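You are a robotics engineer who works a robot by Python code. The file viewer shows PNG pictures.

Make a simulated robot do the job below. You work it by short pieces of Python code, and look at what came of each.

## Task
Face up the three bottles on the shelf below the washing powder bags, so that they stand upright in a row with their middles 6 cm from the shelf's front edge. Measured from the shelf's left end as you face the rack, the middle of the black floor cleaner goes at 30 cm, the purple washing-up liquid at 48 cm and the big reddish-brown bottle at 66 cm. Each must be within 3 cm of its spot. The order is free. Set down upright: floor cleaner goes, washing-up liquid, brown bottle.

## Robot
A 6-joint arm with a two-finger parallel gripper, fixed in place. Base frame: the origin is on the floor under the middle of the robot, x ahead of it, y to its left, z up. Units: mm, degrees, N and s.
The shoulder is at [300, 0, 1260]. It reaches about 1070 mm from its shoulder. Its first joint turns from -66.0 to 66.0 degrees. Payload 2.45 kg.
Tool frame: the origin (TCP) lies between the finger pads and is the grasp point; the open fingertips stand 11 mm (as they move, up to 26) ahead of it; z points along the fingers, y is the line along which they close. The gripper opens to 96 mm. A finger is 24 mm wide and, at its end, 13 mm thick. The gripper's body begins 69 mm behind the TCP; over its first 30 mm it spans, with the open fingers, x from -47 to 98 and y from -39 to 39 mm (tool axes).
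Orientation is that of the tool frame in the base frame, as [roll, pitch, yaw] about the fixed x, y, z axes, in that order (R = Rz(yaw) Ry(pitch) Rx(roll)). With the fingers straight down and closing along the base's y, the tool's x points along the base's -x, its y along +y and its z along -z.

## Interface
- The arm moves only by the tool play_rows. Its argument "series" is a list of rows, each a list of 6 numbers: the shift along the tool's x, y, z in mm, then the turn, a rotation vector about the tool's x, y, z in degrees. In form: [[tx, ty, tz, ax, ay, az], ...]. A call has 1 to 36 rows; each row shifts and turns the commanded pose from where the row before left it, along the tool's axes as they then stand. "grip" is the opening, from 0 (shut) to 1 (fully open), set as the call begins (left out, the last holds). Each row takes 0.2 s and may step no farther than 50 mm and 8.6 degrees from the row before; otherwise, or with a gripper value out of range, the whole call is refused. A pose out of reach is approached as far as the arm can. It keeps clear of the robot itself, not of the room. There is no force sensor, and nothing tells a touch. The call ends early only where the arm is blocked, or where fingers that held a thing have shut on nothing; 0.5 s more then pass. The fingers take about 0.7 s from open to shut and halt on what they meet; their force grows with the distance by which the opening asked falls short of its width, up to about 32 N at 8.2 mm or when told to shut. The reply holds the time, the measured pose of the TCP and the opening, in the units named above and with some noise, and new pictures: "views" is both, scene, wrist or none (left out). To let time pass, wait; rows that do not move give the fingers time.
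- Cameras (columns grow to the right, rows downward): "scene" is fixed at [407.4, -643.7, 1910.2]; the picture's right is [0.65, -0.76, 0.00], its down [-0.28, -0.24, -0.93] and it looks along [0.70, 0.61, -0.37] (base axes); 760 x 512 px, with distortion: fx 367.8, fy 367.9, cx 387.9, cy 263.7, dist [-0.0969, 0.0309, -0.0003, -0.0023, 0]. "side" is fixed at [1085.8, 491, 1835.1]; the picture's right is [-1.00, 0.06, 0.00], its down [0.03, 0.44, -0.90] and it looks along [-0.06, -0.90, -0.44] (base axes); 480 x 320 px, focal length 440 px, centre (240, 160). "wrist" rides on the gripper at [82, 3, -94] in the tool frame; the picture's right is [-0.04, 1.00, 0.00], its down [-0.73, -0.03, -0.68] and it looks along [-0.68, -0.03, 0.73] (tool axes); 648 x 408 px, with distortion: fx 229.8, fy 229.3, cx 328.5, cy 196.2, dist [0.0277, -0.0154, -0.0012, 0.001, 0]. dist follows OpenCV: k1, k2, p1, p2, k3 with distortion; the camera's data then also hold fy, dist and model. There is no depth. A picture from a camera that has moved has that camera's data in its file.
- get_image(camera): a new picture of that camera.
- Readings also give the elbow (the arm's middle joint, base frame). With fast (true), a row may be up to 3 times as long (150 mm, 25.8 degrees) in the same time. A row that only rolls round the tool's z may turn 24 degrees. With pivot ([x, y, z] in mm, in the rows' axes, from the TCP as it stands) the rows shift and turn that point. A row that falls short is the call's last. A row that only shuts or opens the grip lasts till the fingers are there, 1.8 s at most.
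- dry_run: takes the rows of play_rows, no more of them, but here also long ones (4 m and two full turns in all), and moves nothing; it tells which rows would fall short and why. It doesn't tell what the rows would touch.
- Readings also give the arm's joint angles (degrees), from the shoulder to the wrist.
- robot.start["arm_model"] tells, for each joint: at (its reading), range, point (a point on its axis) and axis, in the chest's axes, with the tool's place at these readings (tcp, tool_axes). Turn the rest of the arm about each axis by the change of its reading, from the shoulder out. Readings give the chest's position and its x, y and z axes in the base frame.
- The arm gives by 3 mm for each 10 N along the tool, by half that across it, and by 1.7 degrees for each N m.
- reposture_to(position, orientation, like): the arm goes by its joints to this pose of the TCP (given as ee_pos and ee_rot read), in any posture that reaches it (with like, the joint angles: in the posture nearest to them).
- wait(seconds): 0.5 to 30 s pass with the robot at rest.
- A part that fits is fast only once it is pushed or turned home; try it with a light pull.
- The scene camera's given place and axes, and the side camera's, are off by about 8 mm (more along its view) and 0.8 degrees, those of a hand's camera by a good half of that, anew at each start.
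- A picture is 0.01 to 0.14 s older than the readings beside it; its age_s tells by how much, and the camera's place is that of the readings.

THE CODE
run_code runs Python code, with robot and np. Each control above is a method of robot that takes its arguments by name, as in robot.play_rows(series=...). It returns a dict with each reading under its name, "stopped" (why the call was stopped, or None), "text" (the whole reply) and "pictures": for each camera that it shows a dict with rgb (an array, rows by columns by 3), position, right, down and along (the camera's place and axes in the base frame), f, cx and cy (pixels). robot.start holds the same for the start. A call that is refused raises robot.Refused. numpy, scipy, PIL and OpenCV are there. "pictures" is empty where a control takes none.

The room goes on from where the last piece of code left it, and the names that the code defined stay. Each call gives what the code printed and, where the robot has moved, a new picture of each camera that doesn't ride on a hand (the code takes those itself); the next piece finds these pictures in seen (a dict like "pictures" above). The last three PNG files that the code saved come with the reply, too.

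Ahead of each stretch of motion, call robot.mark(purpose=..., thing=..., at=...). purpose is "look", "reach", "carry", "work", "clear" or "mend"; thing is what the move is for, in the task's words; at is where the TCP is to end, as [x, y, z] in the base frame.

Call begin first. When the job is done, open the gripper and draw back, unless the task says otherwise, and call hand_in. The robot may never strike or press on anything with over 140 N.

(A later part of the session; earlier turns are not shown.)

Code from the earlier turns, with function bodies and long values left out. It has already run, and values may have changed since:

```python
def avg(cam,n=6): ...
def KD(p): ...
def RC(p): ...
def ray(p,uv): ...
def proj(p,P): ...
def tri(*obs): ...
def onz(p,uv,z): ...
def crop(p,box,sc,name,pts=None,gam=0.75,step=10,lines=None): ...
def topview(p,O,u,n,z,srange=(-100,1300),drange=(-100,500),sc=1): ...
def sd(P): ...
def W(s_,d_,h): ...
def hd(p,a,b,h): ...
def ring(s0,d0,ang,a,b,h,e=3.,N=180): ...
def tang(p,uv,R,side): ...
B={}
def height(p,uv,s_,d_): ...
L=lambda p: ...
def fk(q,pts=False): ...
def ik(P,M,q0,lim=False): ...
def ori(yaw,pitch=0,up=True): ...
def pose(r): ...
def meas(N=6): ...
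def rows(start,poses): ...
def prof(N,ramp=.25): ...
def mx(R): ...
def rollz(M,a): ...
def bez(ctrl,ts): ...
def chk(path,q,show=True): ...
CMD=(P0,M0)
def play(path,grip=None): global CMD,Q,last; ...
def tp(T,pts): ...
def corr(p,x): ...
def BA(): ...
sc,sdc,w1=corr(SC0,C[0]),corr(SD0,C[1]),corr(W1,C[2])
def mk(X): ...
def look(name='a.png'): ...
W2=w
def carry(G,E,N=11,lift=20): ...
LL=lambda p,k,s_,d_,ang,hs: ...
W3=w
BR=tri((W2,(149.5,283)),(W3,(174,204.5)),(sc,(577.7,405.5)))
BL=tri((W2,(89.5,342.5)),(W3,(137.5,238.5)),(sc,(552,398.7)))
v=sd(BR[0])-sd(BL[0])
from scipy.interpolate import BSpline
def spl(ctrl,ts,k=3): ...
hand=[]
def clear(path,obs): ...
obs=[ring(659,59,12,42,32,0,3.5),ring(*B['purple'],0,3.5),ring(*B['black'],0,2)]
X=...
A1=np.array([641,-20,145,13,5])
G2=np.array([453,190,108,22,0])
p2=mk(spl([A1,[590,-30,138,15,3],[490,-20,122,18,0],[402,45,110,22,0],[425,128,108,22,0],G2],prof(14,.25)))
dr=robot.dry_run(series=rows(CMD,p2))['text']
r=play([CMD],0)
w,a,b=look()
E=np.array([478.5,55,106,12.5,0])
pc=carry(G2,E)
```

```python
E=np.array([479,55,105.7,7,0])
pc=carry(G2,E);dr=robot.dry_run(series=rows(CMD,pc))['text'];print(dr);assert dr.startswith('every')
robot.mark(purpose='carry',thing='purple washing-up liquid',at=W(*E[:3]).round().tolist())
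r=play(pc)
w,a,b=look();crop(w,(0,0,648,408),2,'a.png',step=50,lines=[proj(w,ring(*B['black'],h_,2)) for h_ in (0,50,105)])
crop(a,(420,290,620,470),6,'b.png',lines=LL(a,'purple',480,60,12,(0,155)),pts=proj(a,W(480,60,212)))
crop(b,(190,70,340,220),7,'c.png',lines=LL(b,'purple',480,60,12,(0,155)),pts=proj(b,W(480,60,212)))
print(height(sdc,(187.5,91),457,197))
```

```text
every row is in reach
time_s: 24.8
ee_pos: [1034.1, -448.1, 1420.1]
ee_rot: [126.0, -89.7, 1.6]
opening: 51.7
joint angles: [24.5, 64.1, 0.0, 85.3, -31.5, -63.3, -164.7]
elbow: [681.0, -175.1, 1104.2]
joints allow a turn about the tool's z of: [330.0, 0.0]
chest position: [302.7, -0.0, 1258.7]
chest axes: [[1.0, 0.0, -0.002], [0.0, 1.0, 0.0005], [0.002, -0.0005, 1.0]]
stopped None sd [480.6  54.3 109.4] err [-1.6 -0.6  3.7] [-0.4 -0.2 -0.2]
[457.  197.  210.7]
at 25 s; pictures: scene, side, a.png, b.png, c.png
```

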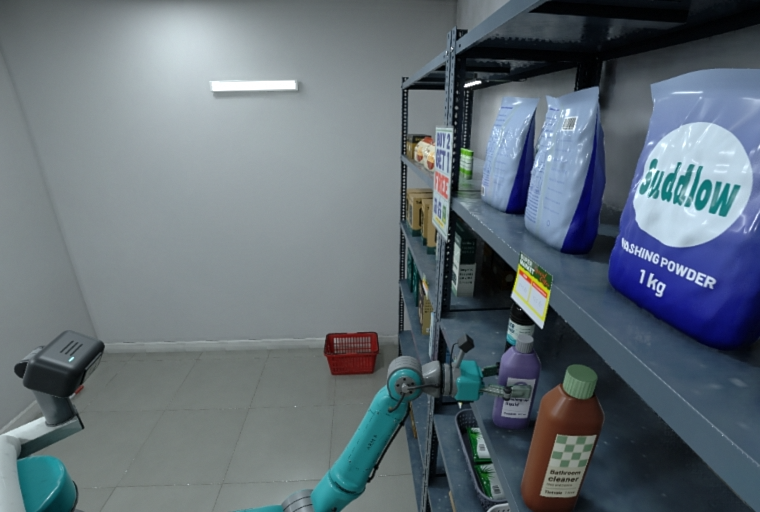

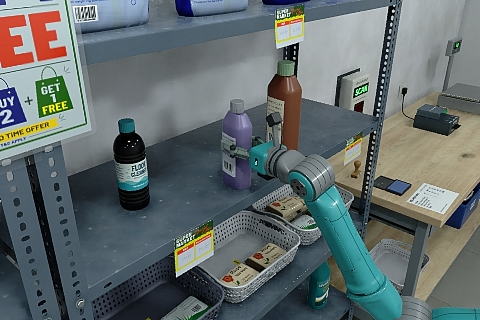

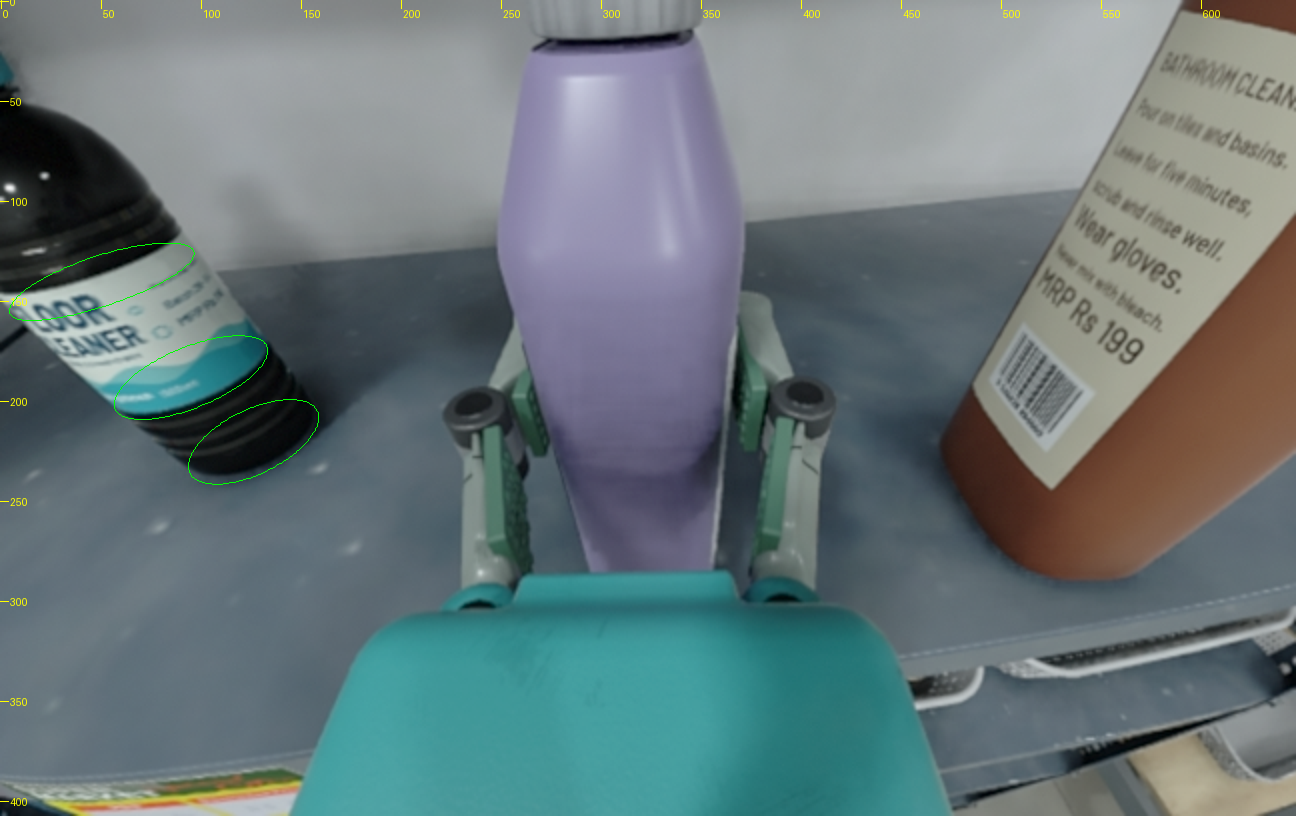

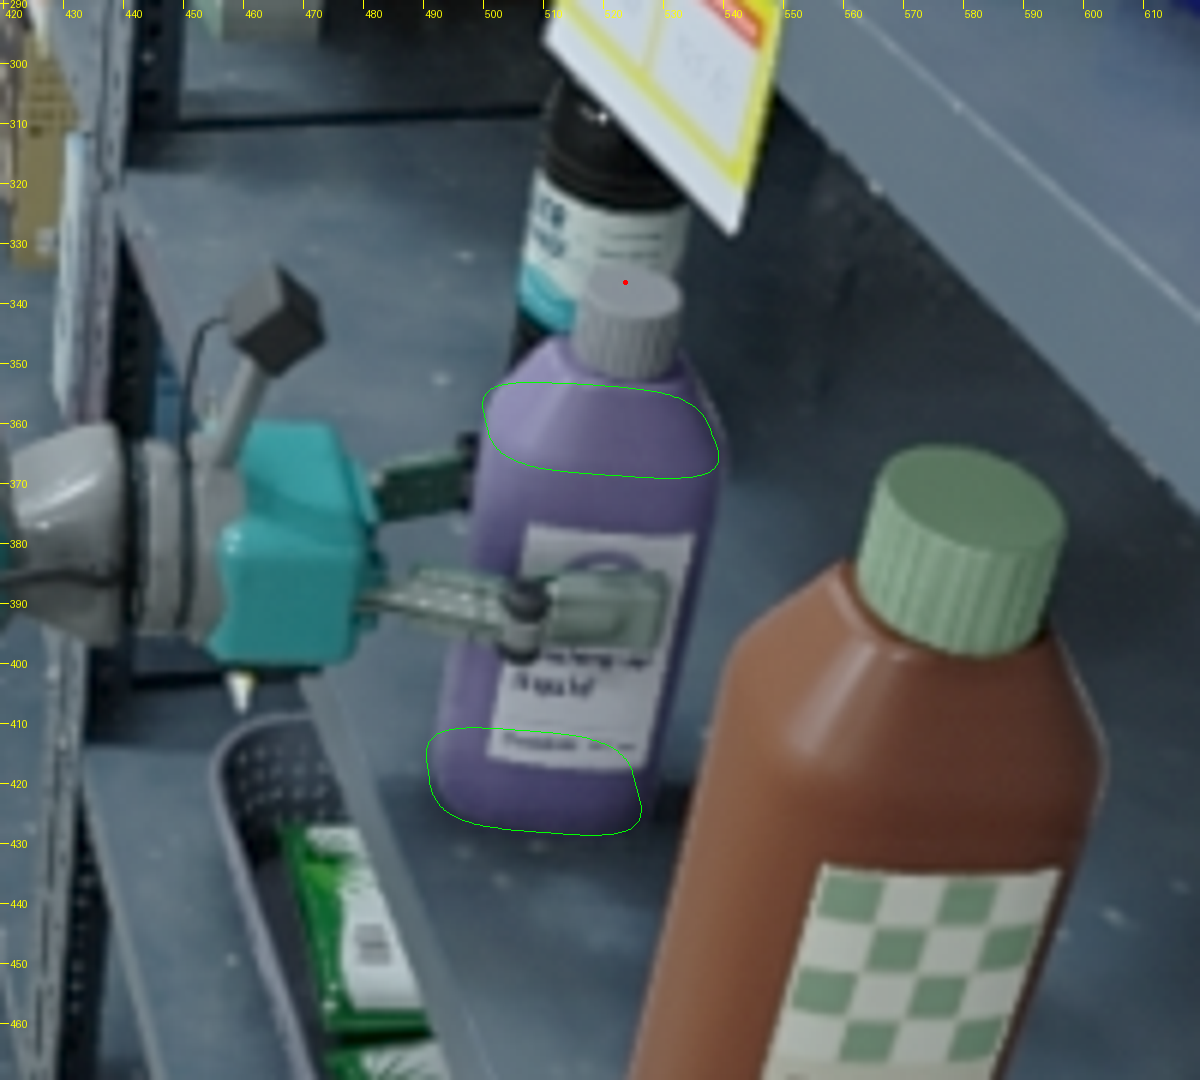

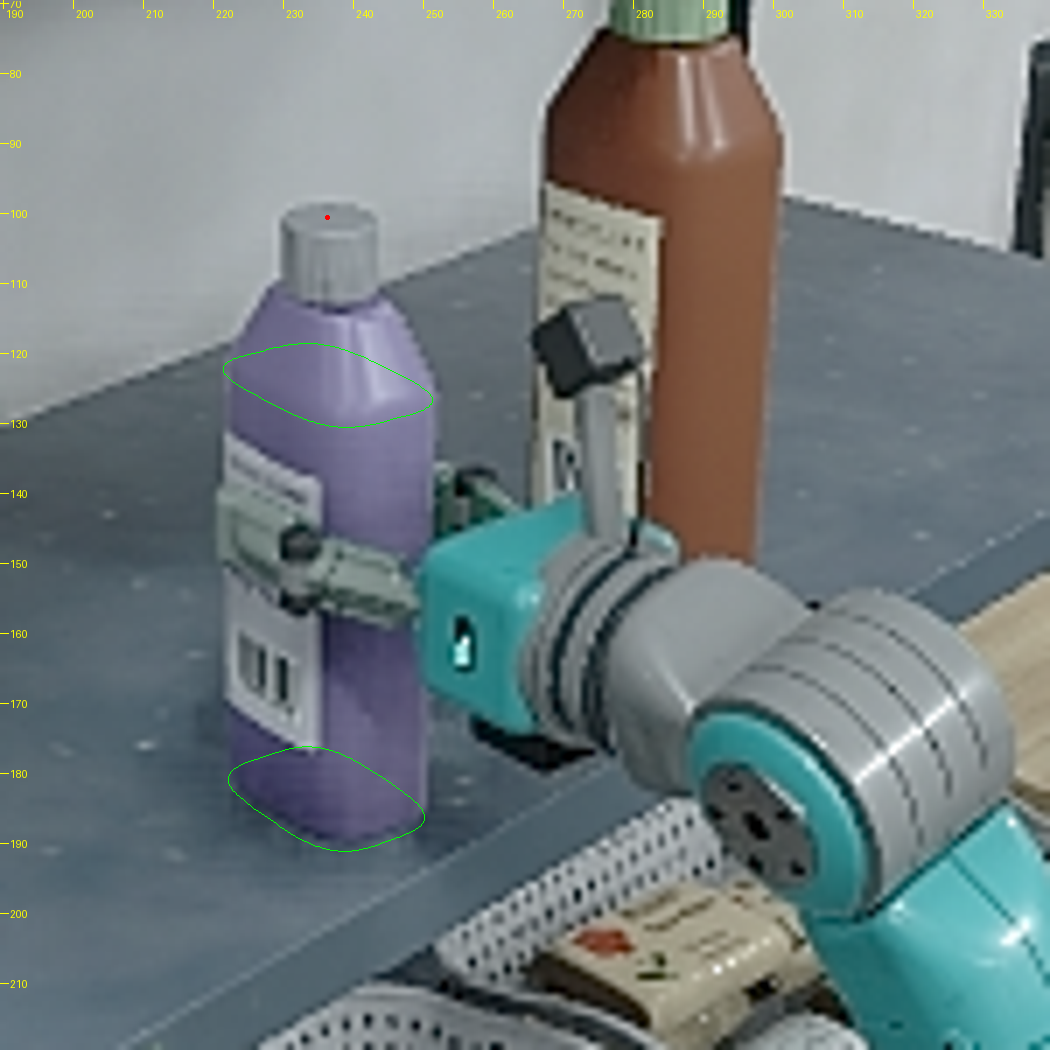

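```python
A2=np.array([470,-22,107,6,0]);G3=np.array([257.3,166,97,-12,0])
pb=mk([E+(A2-E)*t for t in prof(4,.4)])
p3=mk(spl([A2,[420,-32,105,2,0],[320,-15,100,-9,0],[277,70,97,-12,0],G3],prof(12,.3)))
obs=[ring(659,59,12,42,32,0,3.5),ring(482,61,12,38,25,0,3.5),ring(*B['black'],0,2)]
clear(pb+p3,obs);chk(pb+p3,Q)
mn=min(np.linalg.norm(tp(T,hand)[:,None,:2]-o_[None,:,:2],axis=2).min() for T in pb+p3 for o_ in obs)
dr=robot.dry_run(series=rows(CMD,pb+p3))['text'];print(dr,mn);assert dr.startswith('every') and mn>12
robot.mark(purpose='clear',thing='purple washing-up liquid',at=W(*A2[:3]).round().tolist())
r=play([CMD],1);assert r['opening']>92
r=play(pb);assert r['stopped'] is None
robot.mark(purpose='reach',thing='black floor cleaner',at=W(*G3[:3]).round().tolist())
r=play(p3)
w,a,b=look();crop(w,(0,0,648,408),2,'a.png',step=50,lines=[proj(w,ring(*B['black'],h_,2)) for h_ in (0,50,97)])
crop(a,(420,290,620,470),6,'b.png');crop(b,(90,90,290,240),6,'c.png')
```

```text
len 327.0
[477.5  42.6 105.9] [83, 21, 159]
[474.5  16.5 106.3] [90, 26, 173]
[471.4  -9.6 106.8] [100, 39, 188]
[470. -22. 107.] [106, 48, 196]
[462.6 -23.3 106.7] [113, 45, 193]
[441.6 -25.7 105.8] [132, 40, 183]
[410.9 -25.2 104.4] [161, 38, 169]
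[376.9 -18.6 102.8] [191, 40, 153]
[345.1  -5.  101.1] [214, 56, 136]
[317.7  16.2  99.6] [234, 72, 114]
[296.9  43.9  98.4] [251, 82, 88]
[282.2  75.3  97.6] [266, 96, 60]
[271.2 108.2  97.2] [278, 113, 34]
[263.5 138.   97. ] [277, 118, 18]
[258.8 158.6  97. ] [277, 113, 15]
[257.3 166.   97. ] [277, 112, 15]
[477.5  42.6 105.9] wr [ 451.2 -177.4  106. ] [  24.    62.9   87.3  -31.4  -64.  -165. ] 0.0 
[474.5  16.5 106.3] wr [ 449.4 -203.7  106.4] [  22.9   61.2   92.2  -31.3  -66.9 -166.6] 0.0 
[471.4  -9.6 106.8] wr [ 447.7 -229.9  106.8] [  21.8   59.7   96.9  -31.5  -69.8 -168.1] 0.0 
[470. -22. 107.] wr [ 446.8 -242.4  107. ] [  21.3   59.1   99.   -31.6  -71.1 -168.7] 0.0 
[462.6 -23.3 106.7] wr [ 441.8 -244.   106.7] [  20.8   59.1   98.9  -31.5  -71.  -168.7] 0.0 
[441.6 -25.7 105.8] wr [ 427.8 -246.9  105.9] [  19.4   59.2   98.3  -31.1  -70.5 -168.6] 0.0 
[410.9 -25.2 104.4] wr [ 408.2 -246.8  104.5] [  17.8   59.6   96.7  -30.1  -69.2 -168.4] 0.0 
[376.9 -18.6 102.8] wr [ 387.3 -240.   102.8] [  16.3   60.4   93.7  -28.5  -66.9 -168. ] 0.0 
[345.1  -5.  101.1] wr [ 368.  -225.4  101.1] [  15.4   61.8   89.2  -26.6  -63.6 -167.5] 0.0 
[317.7  16.2  99.6] wr [ 350.7 -203.    99.6] [  15.1   63.9   83.2  -25.   -59.6 -166.7] 0.0 
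[296.9  43.9  98.4] wr [ 336.6 -174.1   98.4] [  15.3   66.7   75.6  -24.   -54.8 -165.6] 0.0 
[282.2  75.3  97.6] wr [ 325.5 -142.1   97.7] [  15.8   70.2   66.7  -24.   -49.5 -163.9] 0.0 
[271.2 108.2  97.2] wr [ 316.4 -108.8   97.3] [  16.4   74.6   56.2  -24.9  -43.5 -161.4] 0.0 
[263.5 138.   97. ] wr [309.3 -78.8  97.1] [  17.    79.7   44.3  -27.3  -37.2 -157.6] 0.0 
[258.8 158.6  97. ] wr [304.9 -58.1  97. ] [  17.4   84.9   32.7  -31.2  -31.4 -152.7] 0.0 
[257.3 166.   97. ] wr [303.4 -50.8  97. ] [  17.5   87.6   26.6  -34.   -28.5 -149.3] 0.0 
every row is in reach 15.176177264285176
time_s: 26.6
ee_pos: [1034.0, -449.4, 1417.2]
ee_rot: [137.8, -89.6, -10.1]
opening: 96.1
joint angles: [24.6, 64.1, 0.0, 85.2, -31.4, -63.3, -164.7]
elbow: [683.5, -176.5, 1100.2]
joints allow a turn about the tool's z of: [330.0, 0.0]
chest position: [302.7, -0.0, 1258.7]
chest axes: [[1.0, 0.0, -0.002], [0.0, 1.0, 0.0005], [0.002, -0.0005, 1.0]]
stopped None sd [481.6  55.1 106.5] err [-1.7 -1.9  0.8] [-0.3 -0.3 -0.3]
time_s: 27.8
ee_pos: [987.9, -387.1, 1417.5]
ee_rot: [-48.1, -89.8, 176.9]
opening: 96.1
joint angles: [21.4, 59.3, 0.0, 99.2, -31.7, -71.1, -168.6]
elbow: [674.4, -146.1, 1068.7]
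joints allow a turn about the tool's z of: [340.0, 0.0]
chest position: [302.6, 0.1, 1258.7]
chest axes: [[1.0, -0.0002, -0.002], [0.0002, 1.0, 0.0003], [0.002, -0.0003, 1.0]]
stopped None sd [470.1 -21.5 106.8] err [ 0.3 -0.4 -0.2] [-0.2  0.1  0.1]
time_s: 30.8
ee_pos: [1271.3, -371.4, 1406.6]
ee_rot: [145.7, -89.7, 1.4]
opening: 96.1
joint angles: [17.7, 87.5, 0.0, 27.4, -32.8, -29.1, -150.7]
elbow: [729.5, -133.8, 1280.3]
joints allow a turn about the tool's z of: [320.0, -20.0]
chest position: [302.8, 0.1, 1258.7]
chest axes: [[1.0, 0.0, -0.0022], [0.0, 1.0, 0.0004], [0.0022, -0.0004, 1.0]]
stopped None sd [258.6 167.8  95.9] err [ 0.3 -2.2 -1.1] [ 0.1 -0.2 -0.2]
at 31 s; pictures: scene, side, a.png, b.png, c.png
```

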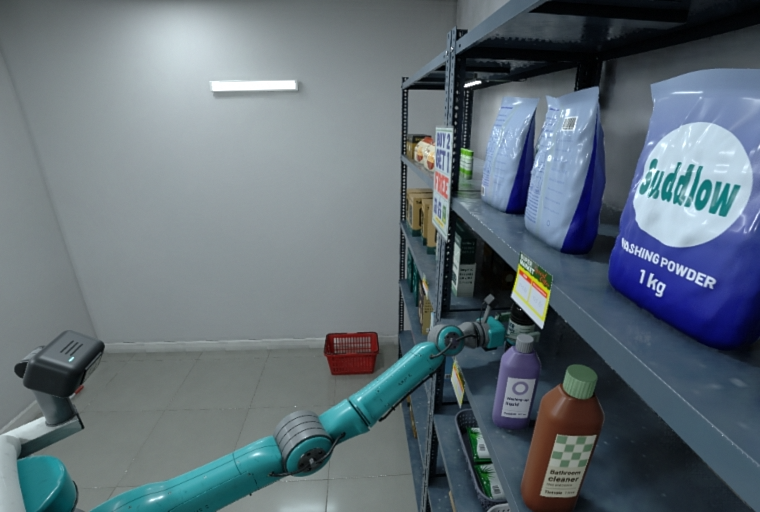

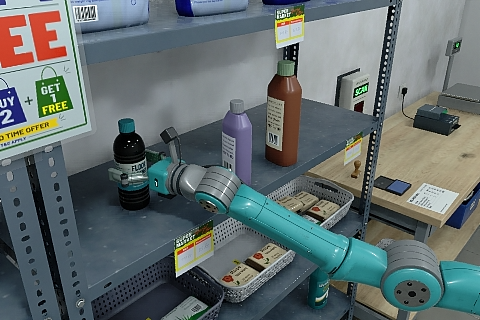

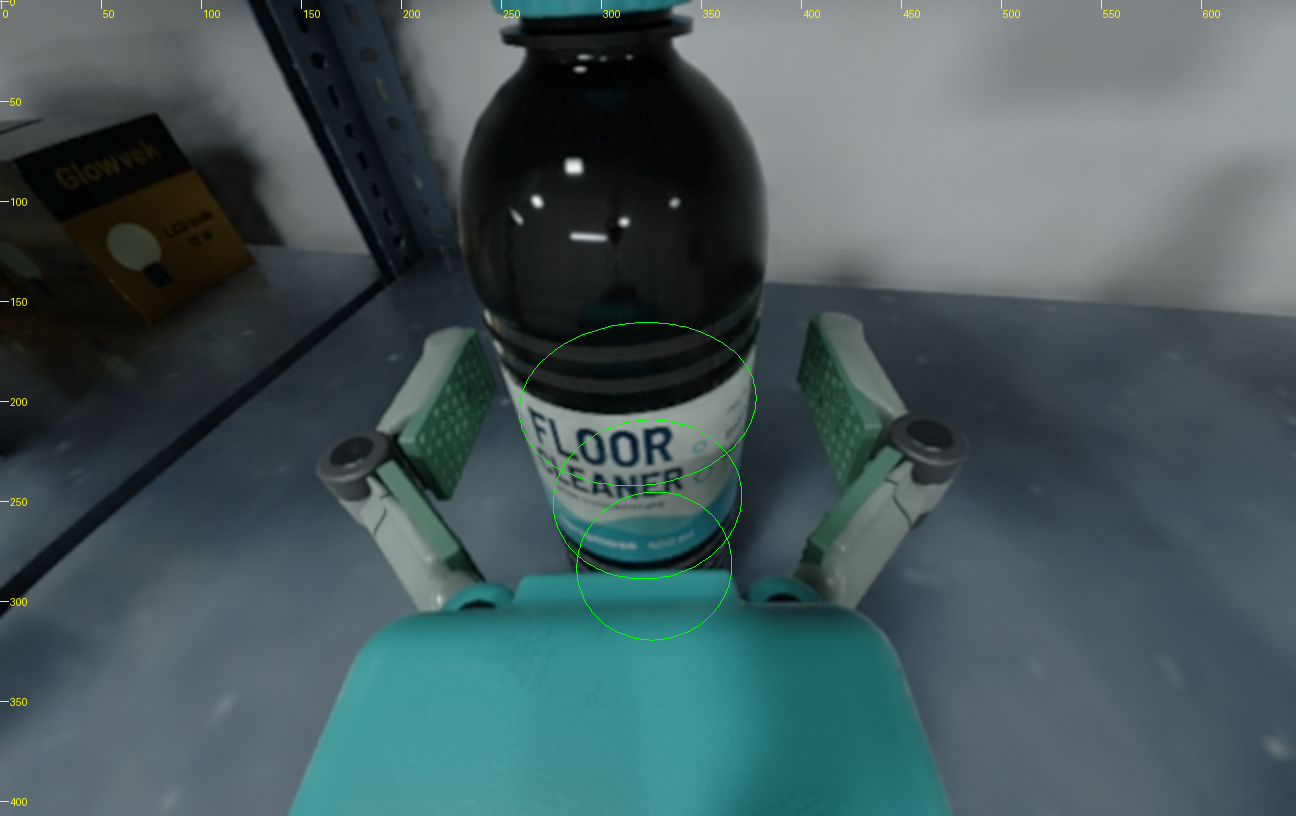

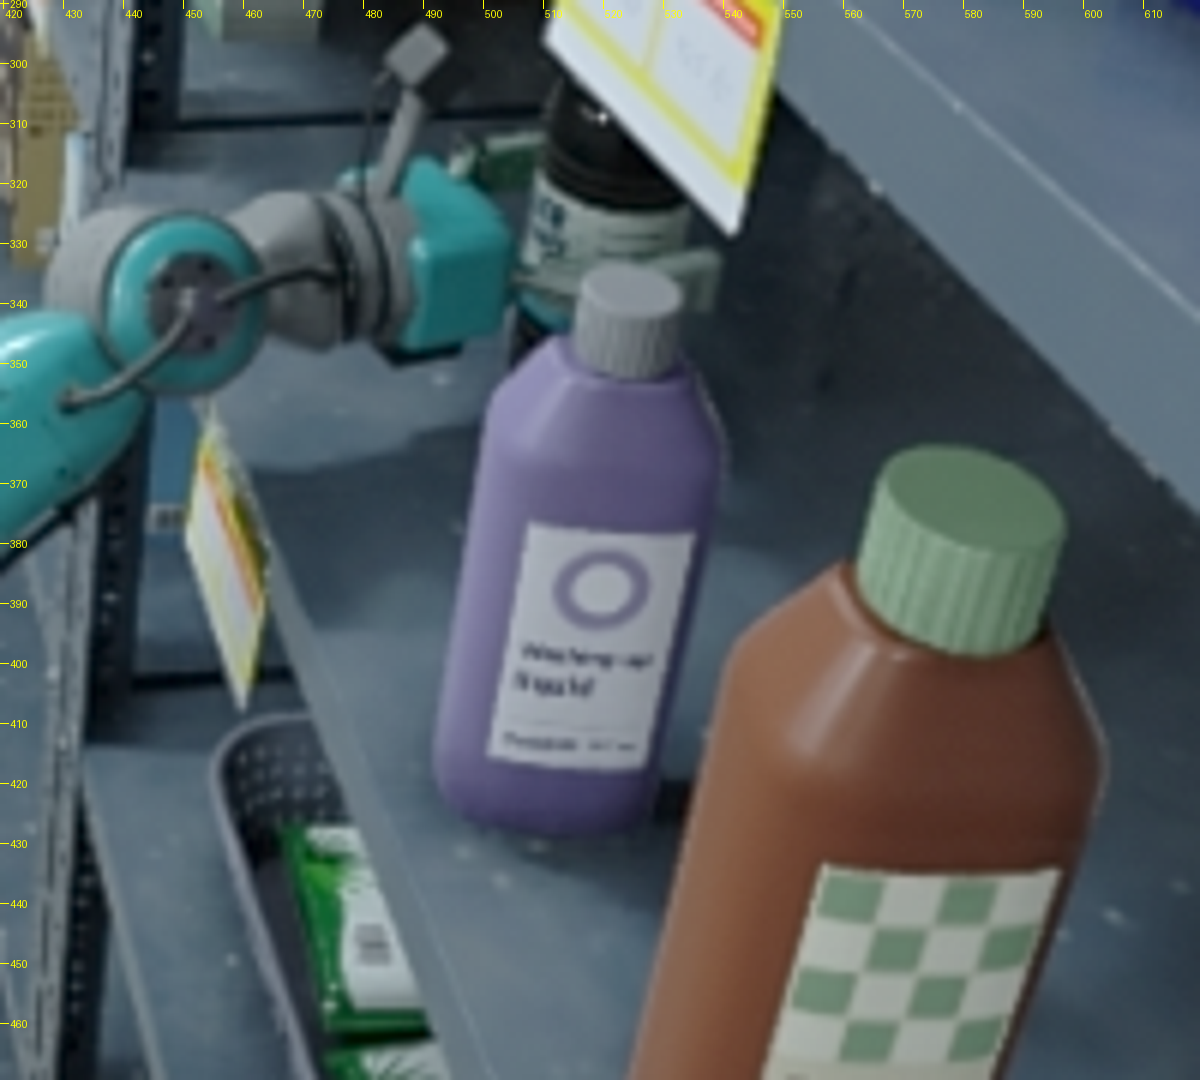

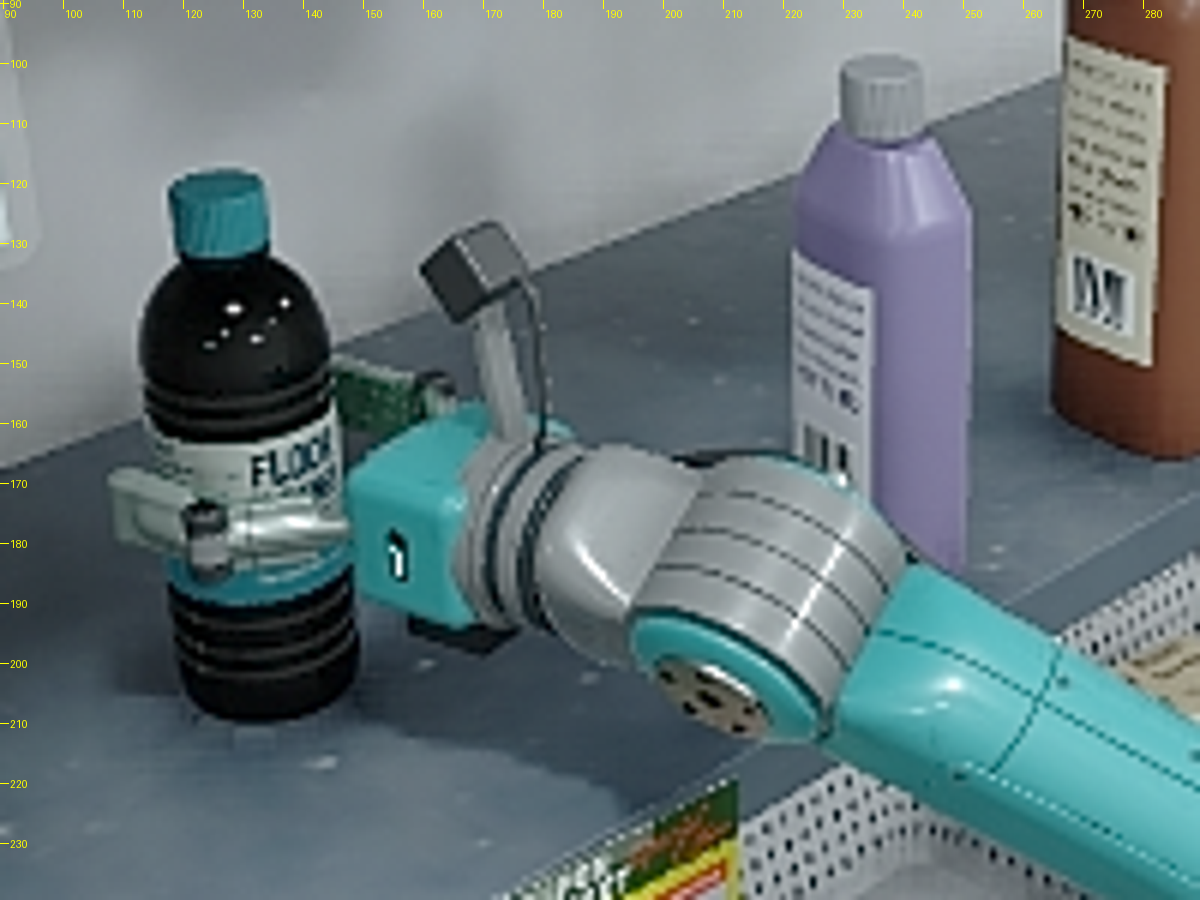

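```python
E=np.array([299.5,60,95,-12,0])
pc=carry(G3,E,N=10);dr=robot.dry_run(series=rows(CMD,pc))['text'];print(dr,chk(pc,Q,False));assert dr.startswith('every')
r=play([CMD],0);assert 58<r['opening']<69
robot.mark(purpose='carry',thing='black floor cleaner',at=W(*E[:3]).round().tolist())
r=play(pc)
w,a,b=look()
crop(a,(420,260,620,440),6,'b.png',lines=LL(a,'black',300,60,0,(0,135)),pts=proj(a,W(300,60,200)))
crop(b,(130,90,290,250),7,'c.png',lines=LL(b,'black',300,60,0,(0,135)),pts=proj(b,W(300,60,200)))
A3=np.array([327,-75,125,-6,4])
pb=mk(bez([E,[311,5,95,-12,2],A3],prof(7,.4)));chk(pb,Q);clear(pb,[ring(300,60,0,33,33,0,2),obs[1]]);print(robot.dry_run(series=rows(CMD,pb))['text'])
```

```text
every row is in reach [  16.6   67.4    0.    73.   -20.9  -52.3 -166.9]
time_s: 32.3
ee_pos: [1271.8, -370.1, 1408.9]
ee_rot: [85.5, -89.9, 61.5]
opening: 64.8
joint angles: [17.7, 87.4, 0.0, 27.7, -32.8, -29.0, -150.7]
elbow: [723.1, -135.5, 1282.8]
joints allow a turn about the tool's z of: [320.0, -20.0]
chest position: [302.7, 0.4, 1258.7]
chest axes: [[1.0, 0.0001, -0.0021], [-0.0001, 1.0, 0.0002], [0.0021, -0.0002, 1.0]]
stopped None sd [257.4 167.2  98.2] err [ 0.8 -0.9  1.2] [ 0.   0.  -0.1]
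time_s: 34.7
ee_pos: [1164.7, -324.9, 1408.2]
ee_rot: [71.8, -89.7, 75.3]
opening: 64.8
joint angles: [16.8, 67.6, 0.0, 73.6, -20.4, -52.8, -167.7]
elbow: [710.0, -126.6, 1128.9]
joints allow a turn about the tool's z of: [340.0, 0.0]
chest position: [302.7, 0.2, 1258.7]
chest axes: [[1.0, 0.0, -0.002], [0.0, 1.0, 0.0003], [0.002, -0.0003, 1.0]]
stopped None sd [301.1  59.5  97.5] err [-1.5 -0.8  2.5] [ 0.1  0.1 -0.3]
[301.1  52.3  95.1] wr [ 347.1 -164.4   95.2] [  16.4   66.7   74.9  -20.9  -53.5 -167. ] 0.0 
[305.3  31.8  96.8] wr [ 350.1 -185.2   96.8] [  15.8   65.    79.7  -21.2  -56.5 -166.9] 0.0 
[310.9   4.9 101.2] wr [ 352.3 -212.8  101.2] [  14.8   63.3   85.2  -22.5  -60.4 -166.6] 0.0 
[316.3 -22.1 107.7] wr [ 352.8 -240.6  107.7] [  13.5   62.1   90.   -24.5  -64.3 -166.2] 0.0 
[321.6 -48.2 115.6] wr [ 352.  -267.7  115.6] [  12.2   61.4   94.2  -27.1  -68.  -165.9] 0.0 
[325.6 -67.8 122.3] wr [ 350.8 -287.9  122.4] [  11.    61.2   97.   -29.2  -70.7 -165.7] 0.0 
[327. -75. 125.] wr [ 350.2 -295.4  125. ] [  10.6   61.1   97.9  -30.1  -71.7 -165.7] 0.0 
[301.1  52.3  95.1] [15, 76]
[305.3  31.8  96.8] [18, 76]
[310.9   4.9 101.2] [33, 81]
[316.3 -22.1 107.7] [53, 88]
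[321.6 -48.2 115.6] [74, 98]
[325.6 -67.8 122.3] [92, 109]
[327. -75. 125.] [98, 114]
every row is in reach
at 35 s; pictures: scene, side, a.png, b.png, c.png
```

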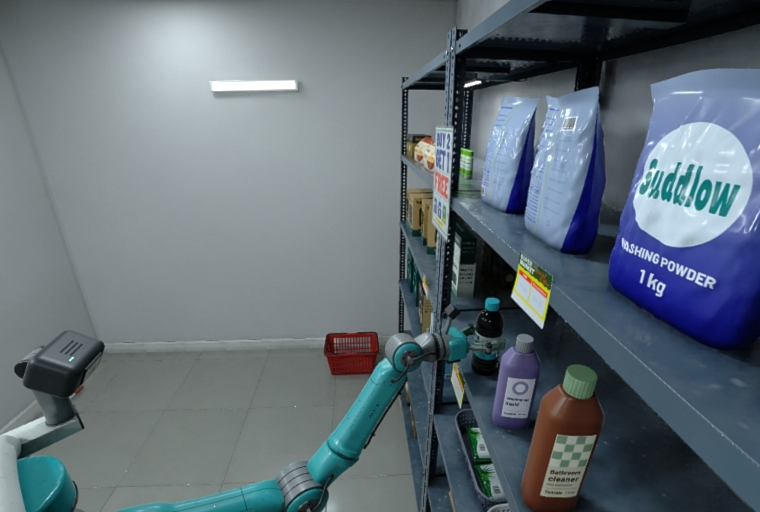

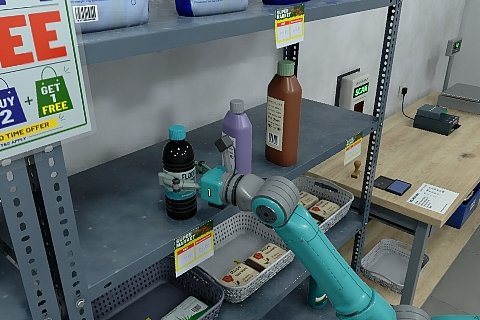

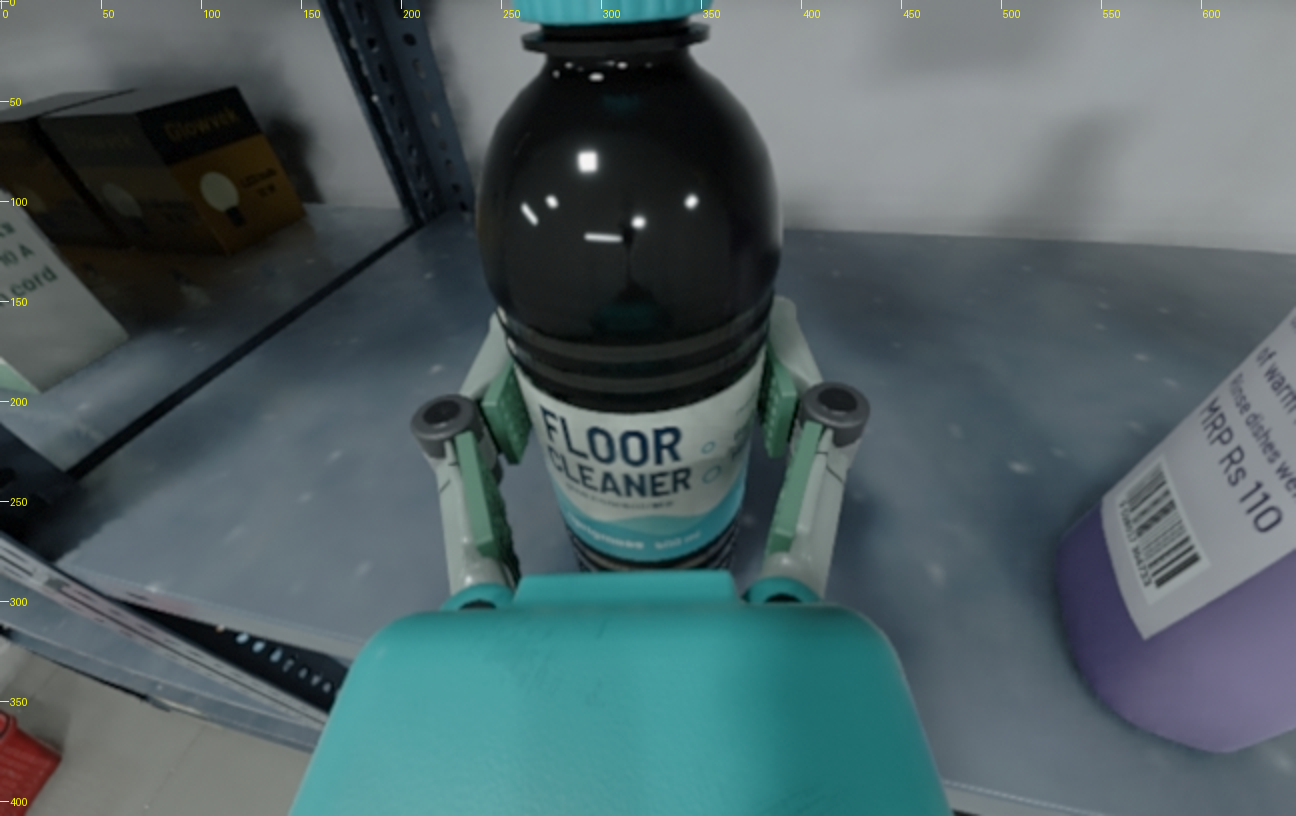

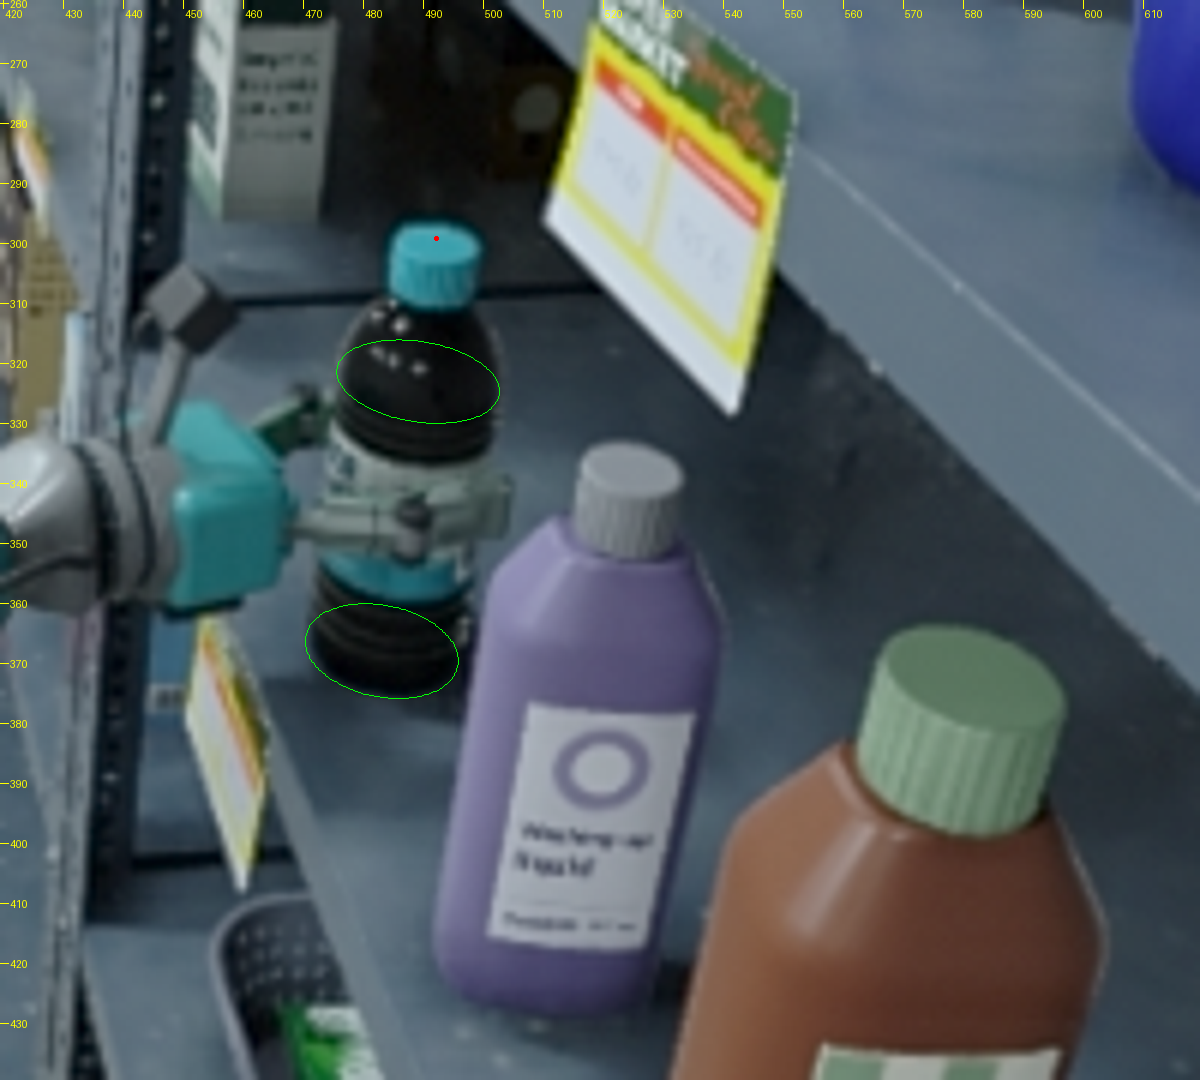

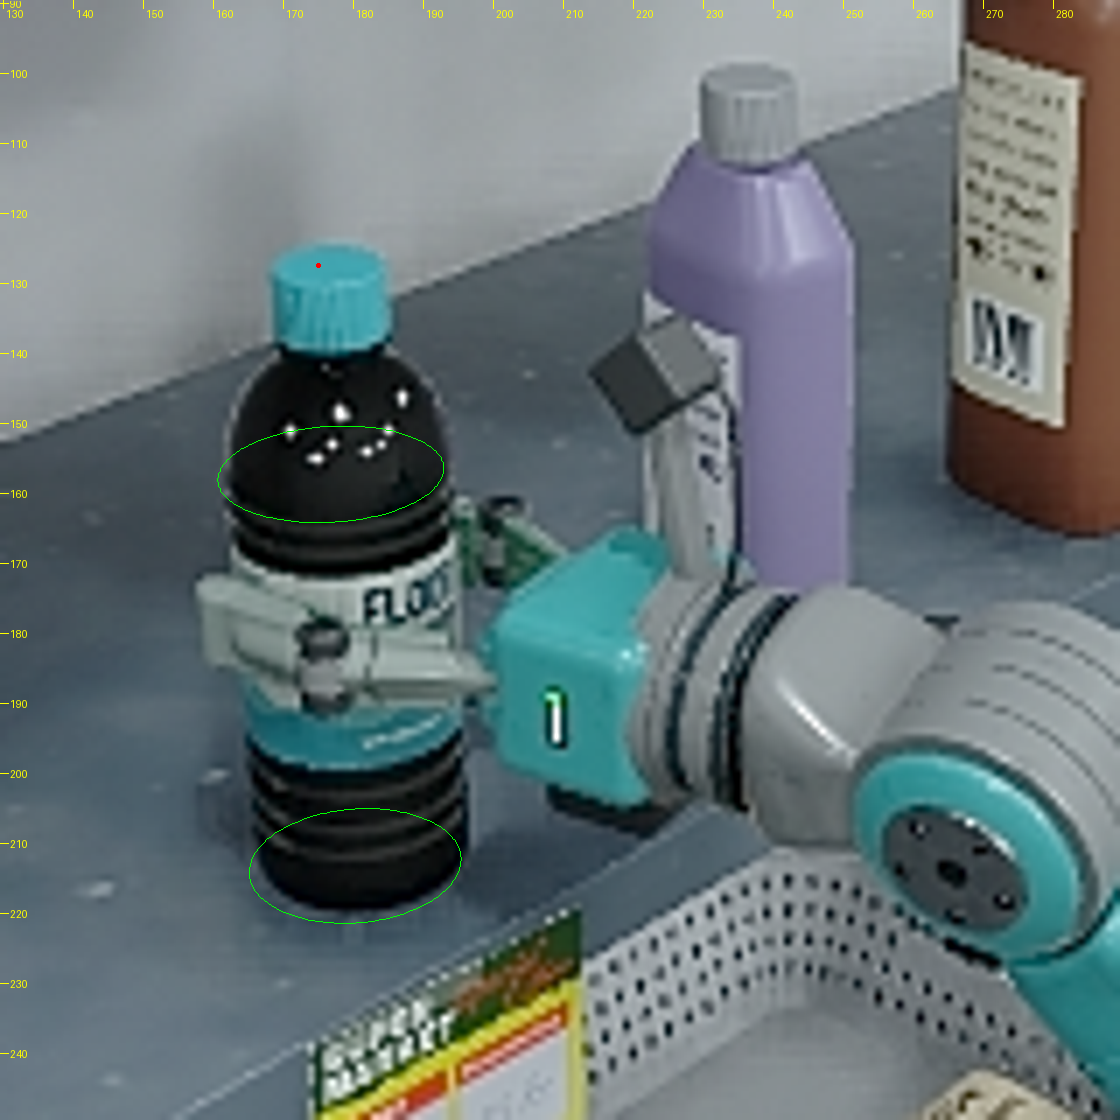

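```python
A3=np.array([334,-110,130,-6,5])
pb=mk(bez([E,[313,-5,95,-12,2],A3],prof(7,.4)));dr=robot.dry_run(series=rows(CMD,pb))['text'];print(dr);assert dr.startswith('every')
robot.mark(purpose='clear',thing='black floor cleaner',at=W(*A3[:3]).round().tolist())
r=play([CMD],1);assert r['opening']>92
r=play(pb)
w,a,b=look()
caps=[W(300,60,200),W(480,60,211),W(660,60,269)]
crop(a,(420,260,640,512),5,'b.png',pts=proj(a,caps));crop(b,(140,45,320,240),6,'c.png',pts=proj(b,caps))
for k,p_,q_ in [('black',(492.3,299.7),(176.5,127.3)),('purple',(524.8,338),(236.5,100.8)),('brown',(581.5,373),(285.8,61))]:
    print(k,sd(tri((a,p_),(b,q_))[0]))
```

```text
every row is in reach
time_s: 36.0
ee_pos: [1165.6, -324.9, 1405.2]
ee_rot: [-121.0, -90.0, -91.8]
opening: 95.4
joint angles: [16.8, 67.4, 0.0, 73.7, -20.5, -52.8, -167.3]
elbow: [706.3, -123.8, 1126.2]
joints allow a turn about the tool's z of: [340.0, 0.0]
chest position: [302.8, 0.2, 1258.7]
chest axes: [[1.0, 0.0, -0.0021], [0.0, 1.0, 0.0003], [0.0021, -0.0003, 1.0]]
stopped None sd [300.5  60.2  94.5] err [-0.6 -0.8 -0.5] [ 0.2 -0.   0. ]
time_s: 37.8
ee_pos: [1021.3, -227.1, 1442.2]
ee_rot: [-91.8, -84.9, -127.2]
opening: 95.4
joint angles: [9.2, 60.3, 0.0, 104.1, -30.8, -76.6, -167.0]
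elbow: [703.3, -63.2, 1075.3]
joints allow a turn about the tool's z of: [340.0, 0.0]
chest position: [302.6, 0.4, 1258.7]
chest axes: [[1.0, -0.0001, -0.002], [0.0001, 1.0, 0.0001], [0.002, -0.0001, 1.0]]
stopped None sd [ 333.4 -111.   131.5] err [-0.3  1.2  1.5] [-0.  -0.2  0.1]
black [302.9  59.1 199.9]
purple [482.4  61.3 210.6]
brown [662.2  60.6 269.3]
at 38 s; pictures: scene, side, a.png, b.png, c.png
```

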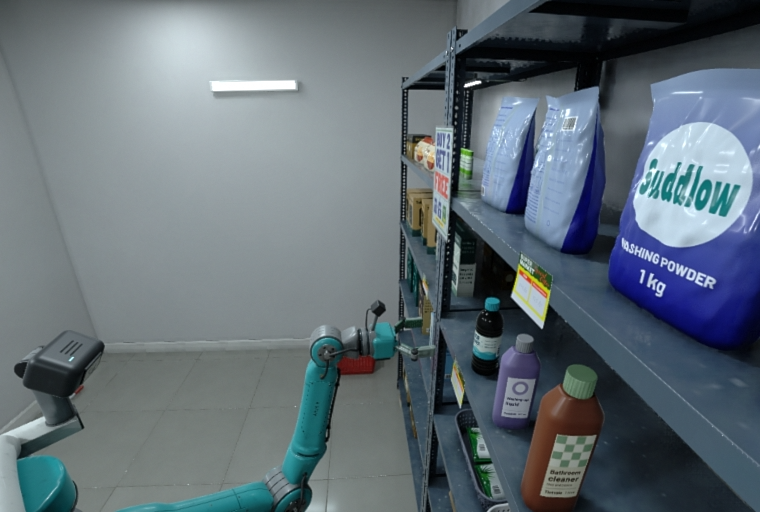

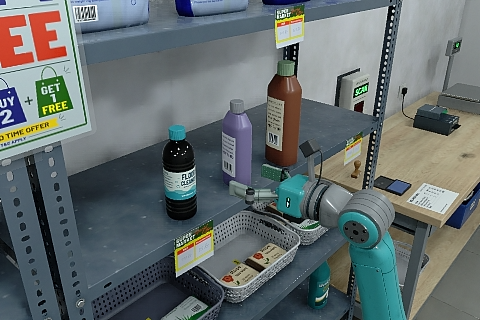

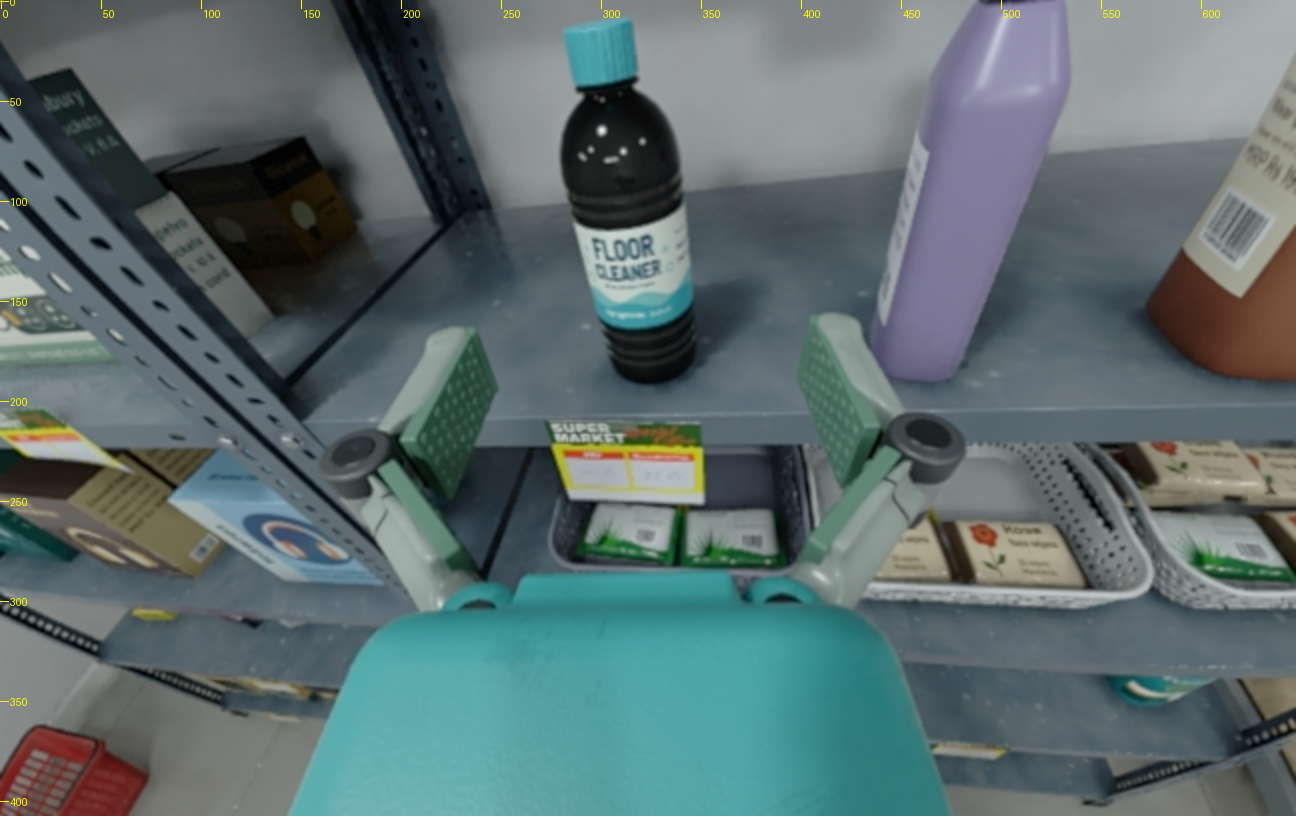

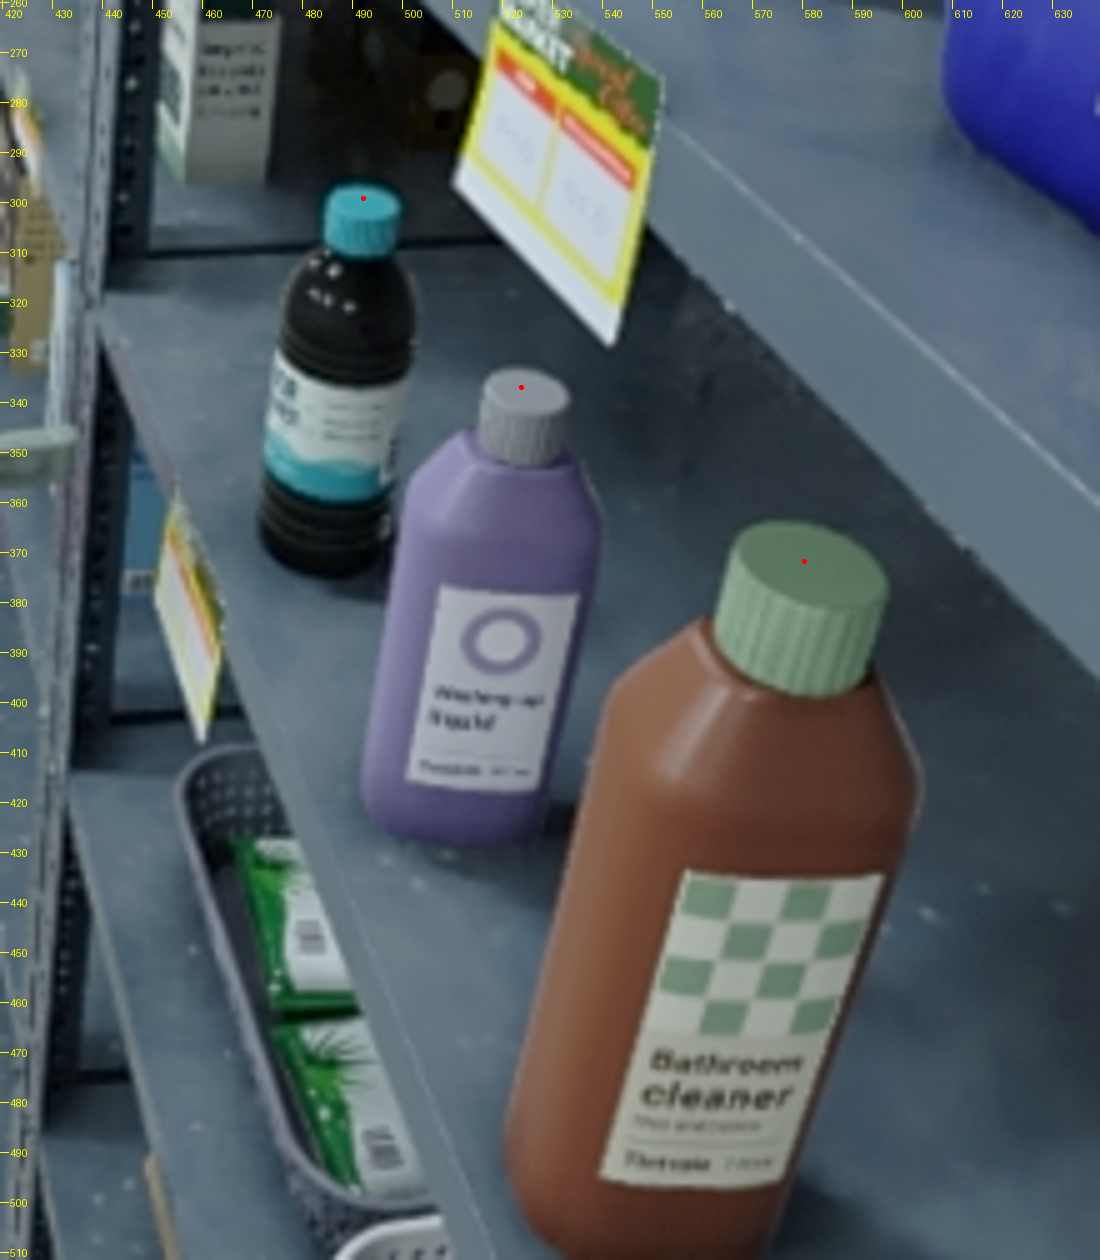

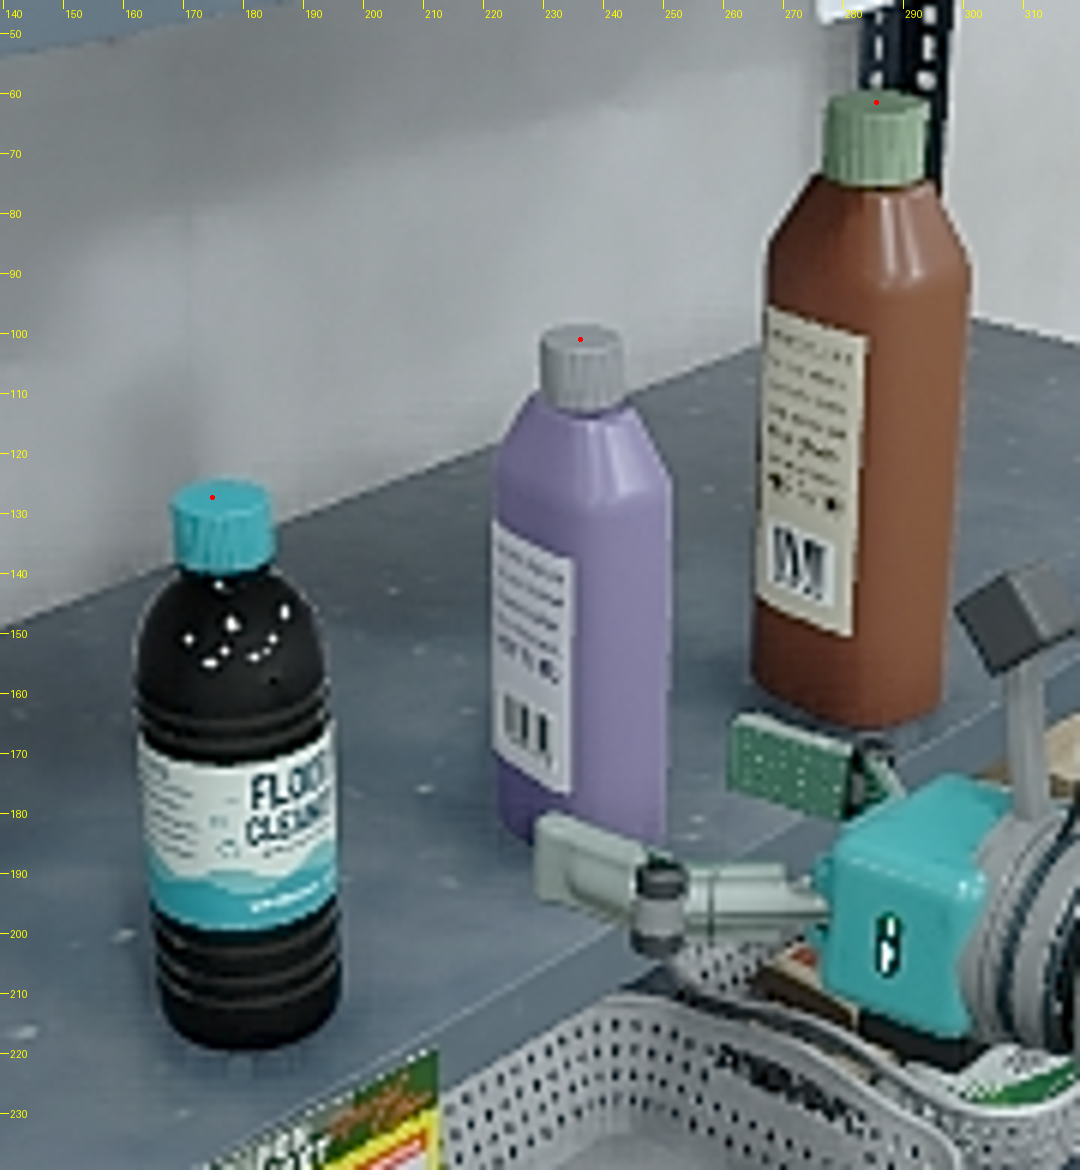

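Request:
hand_in()

```text
Handed in.
```

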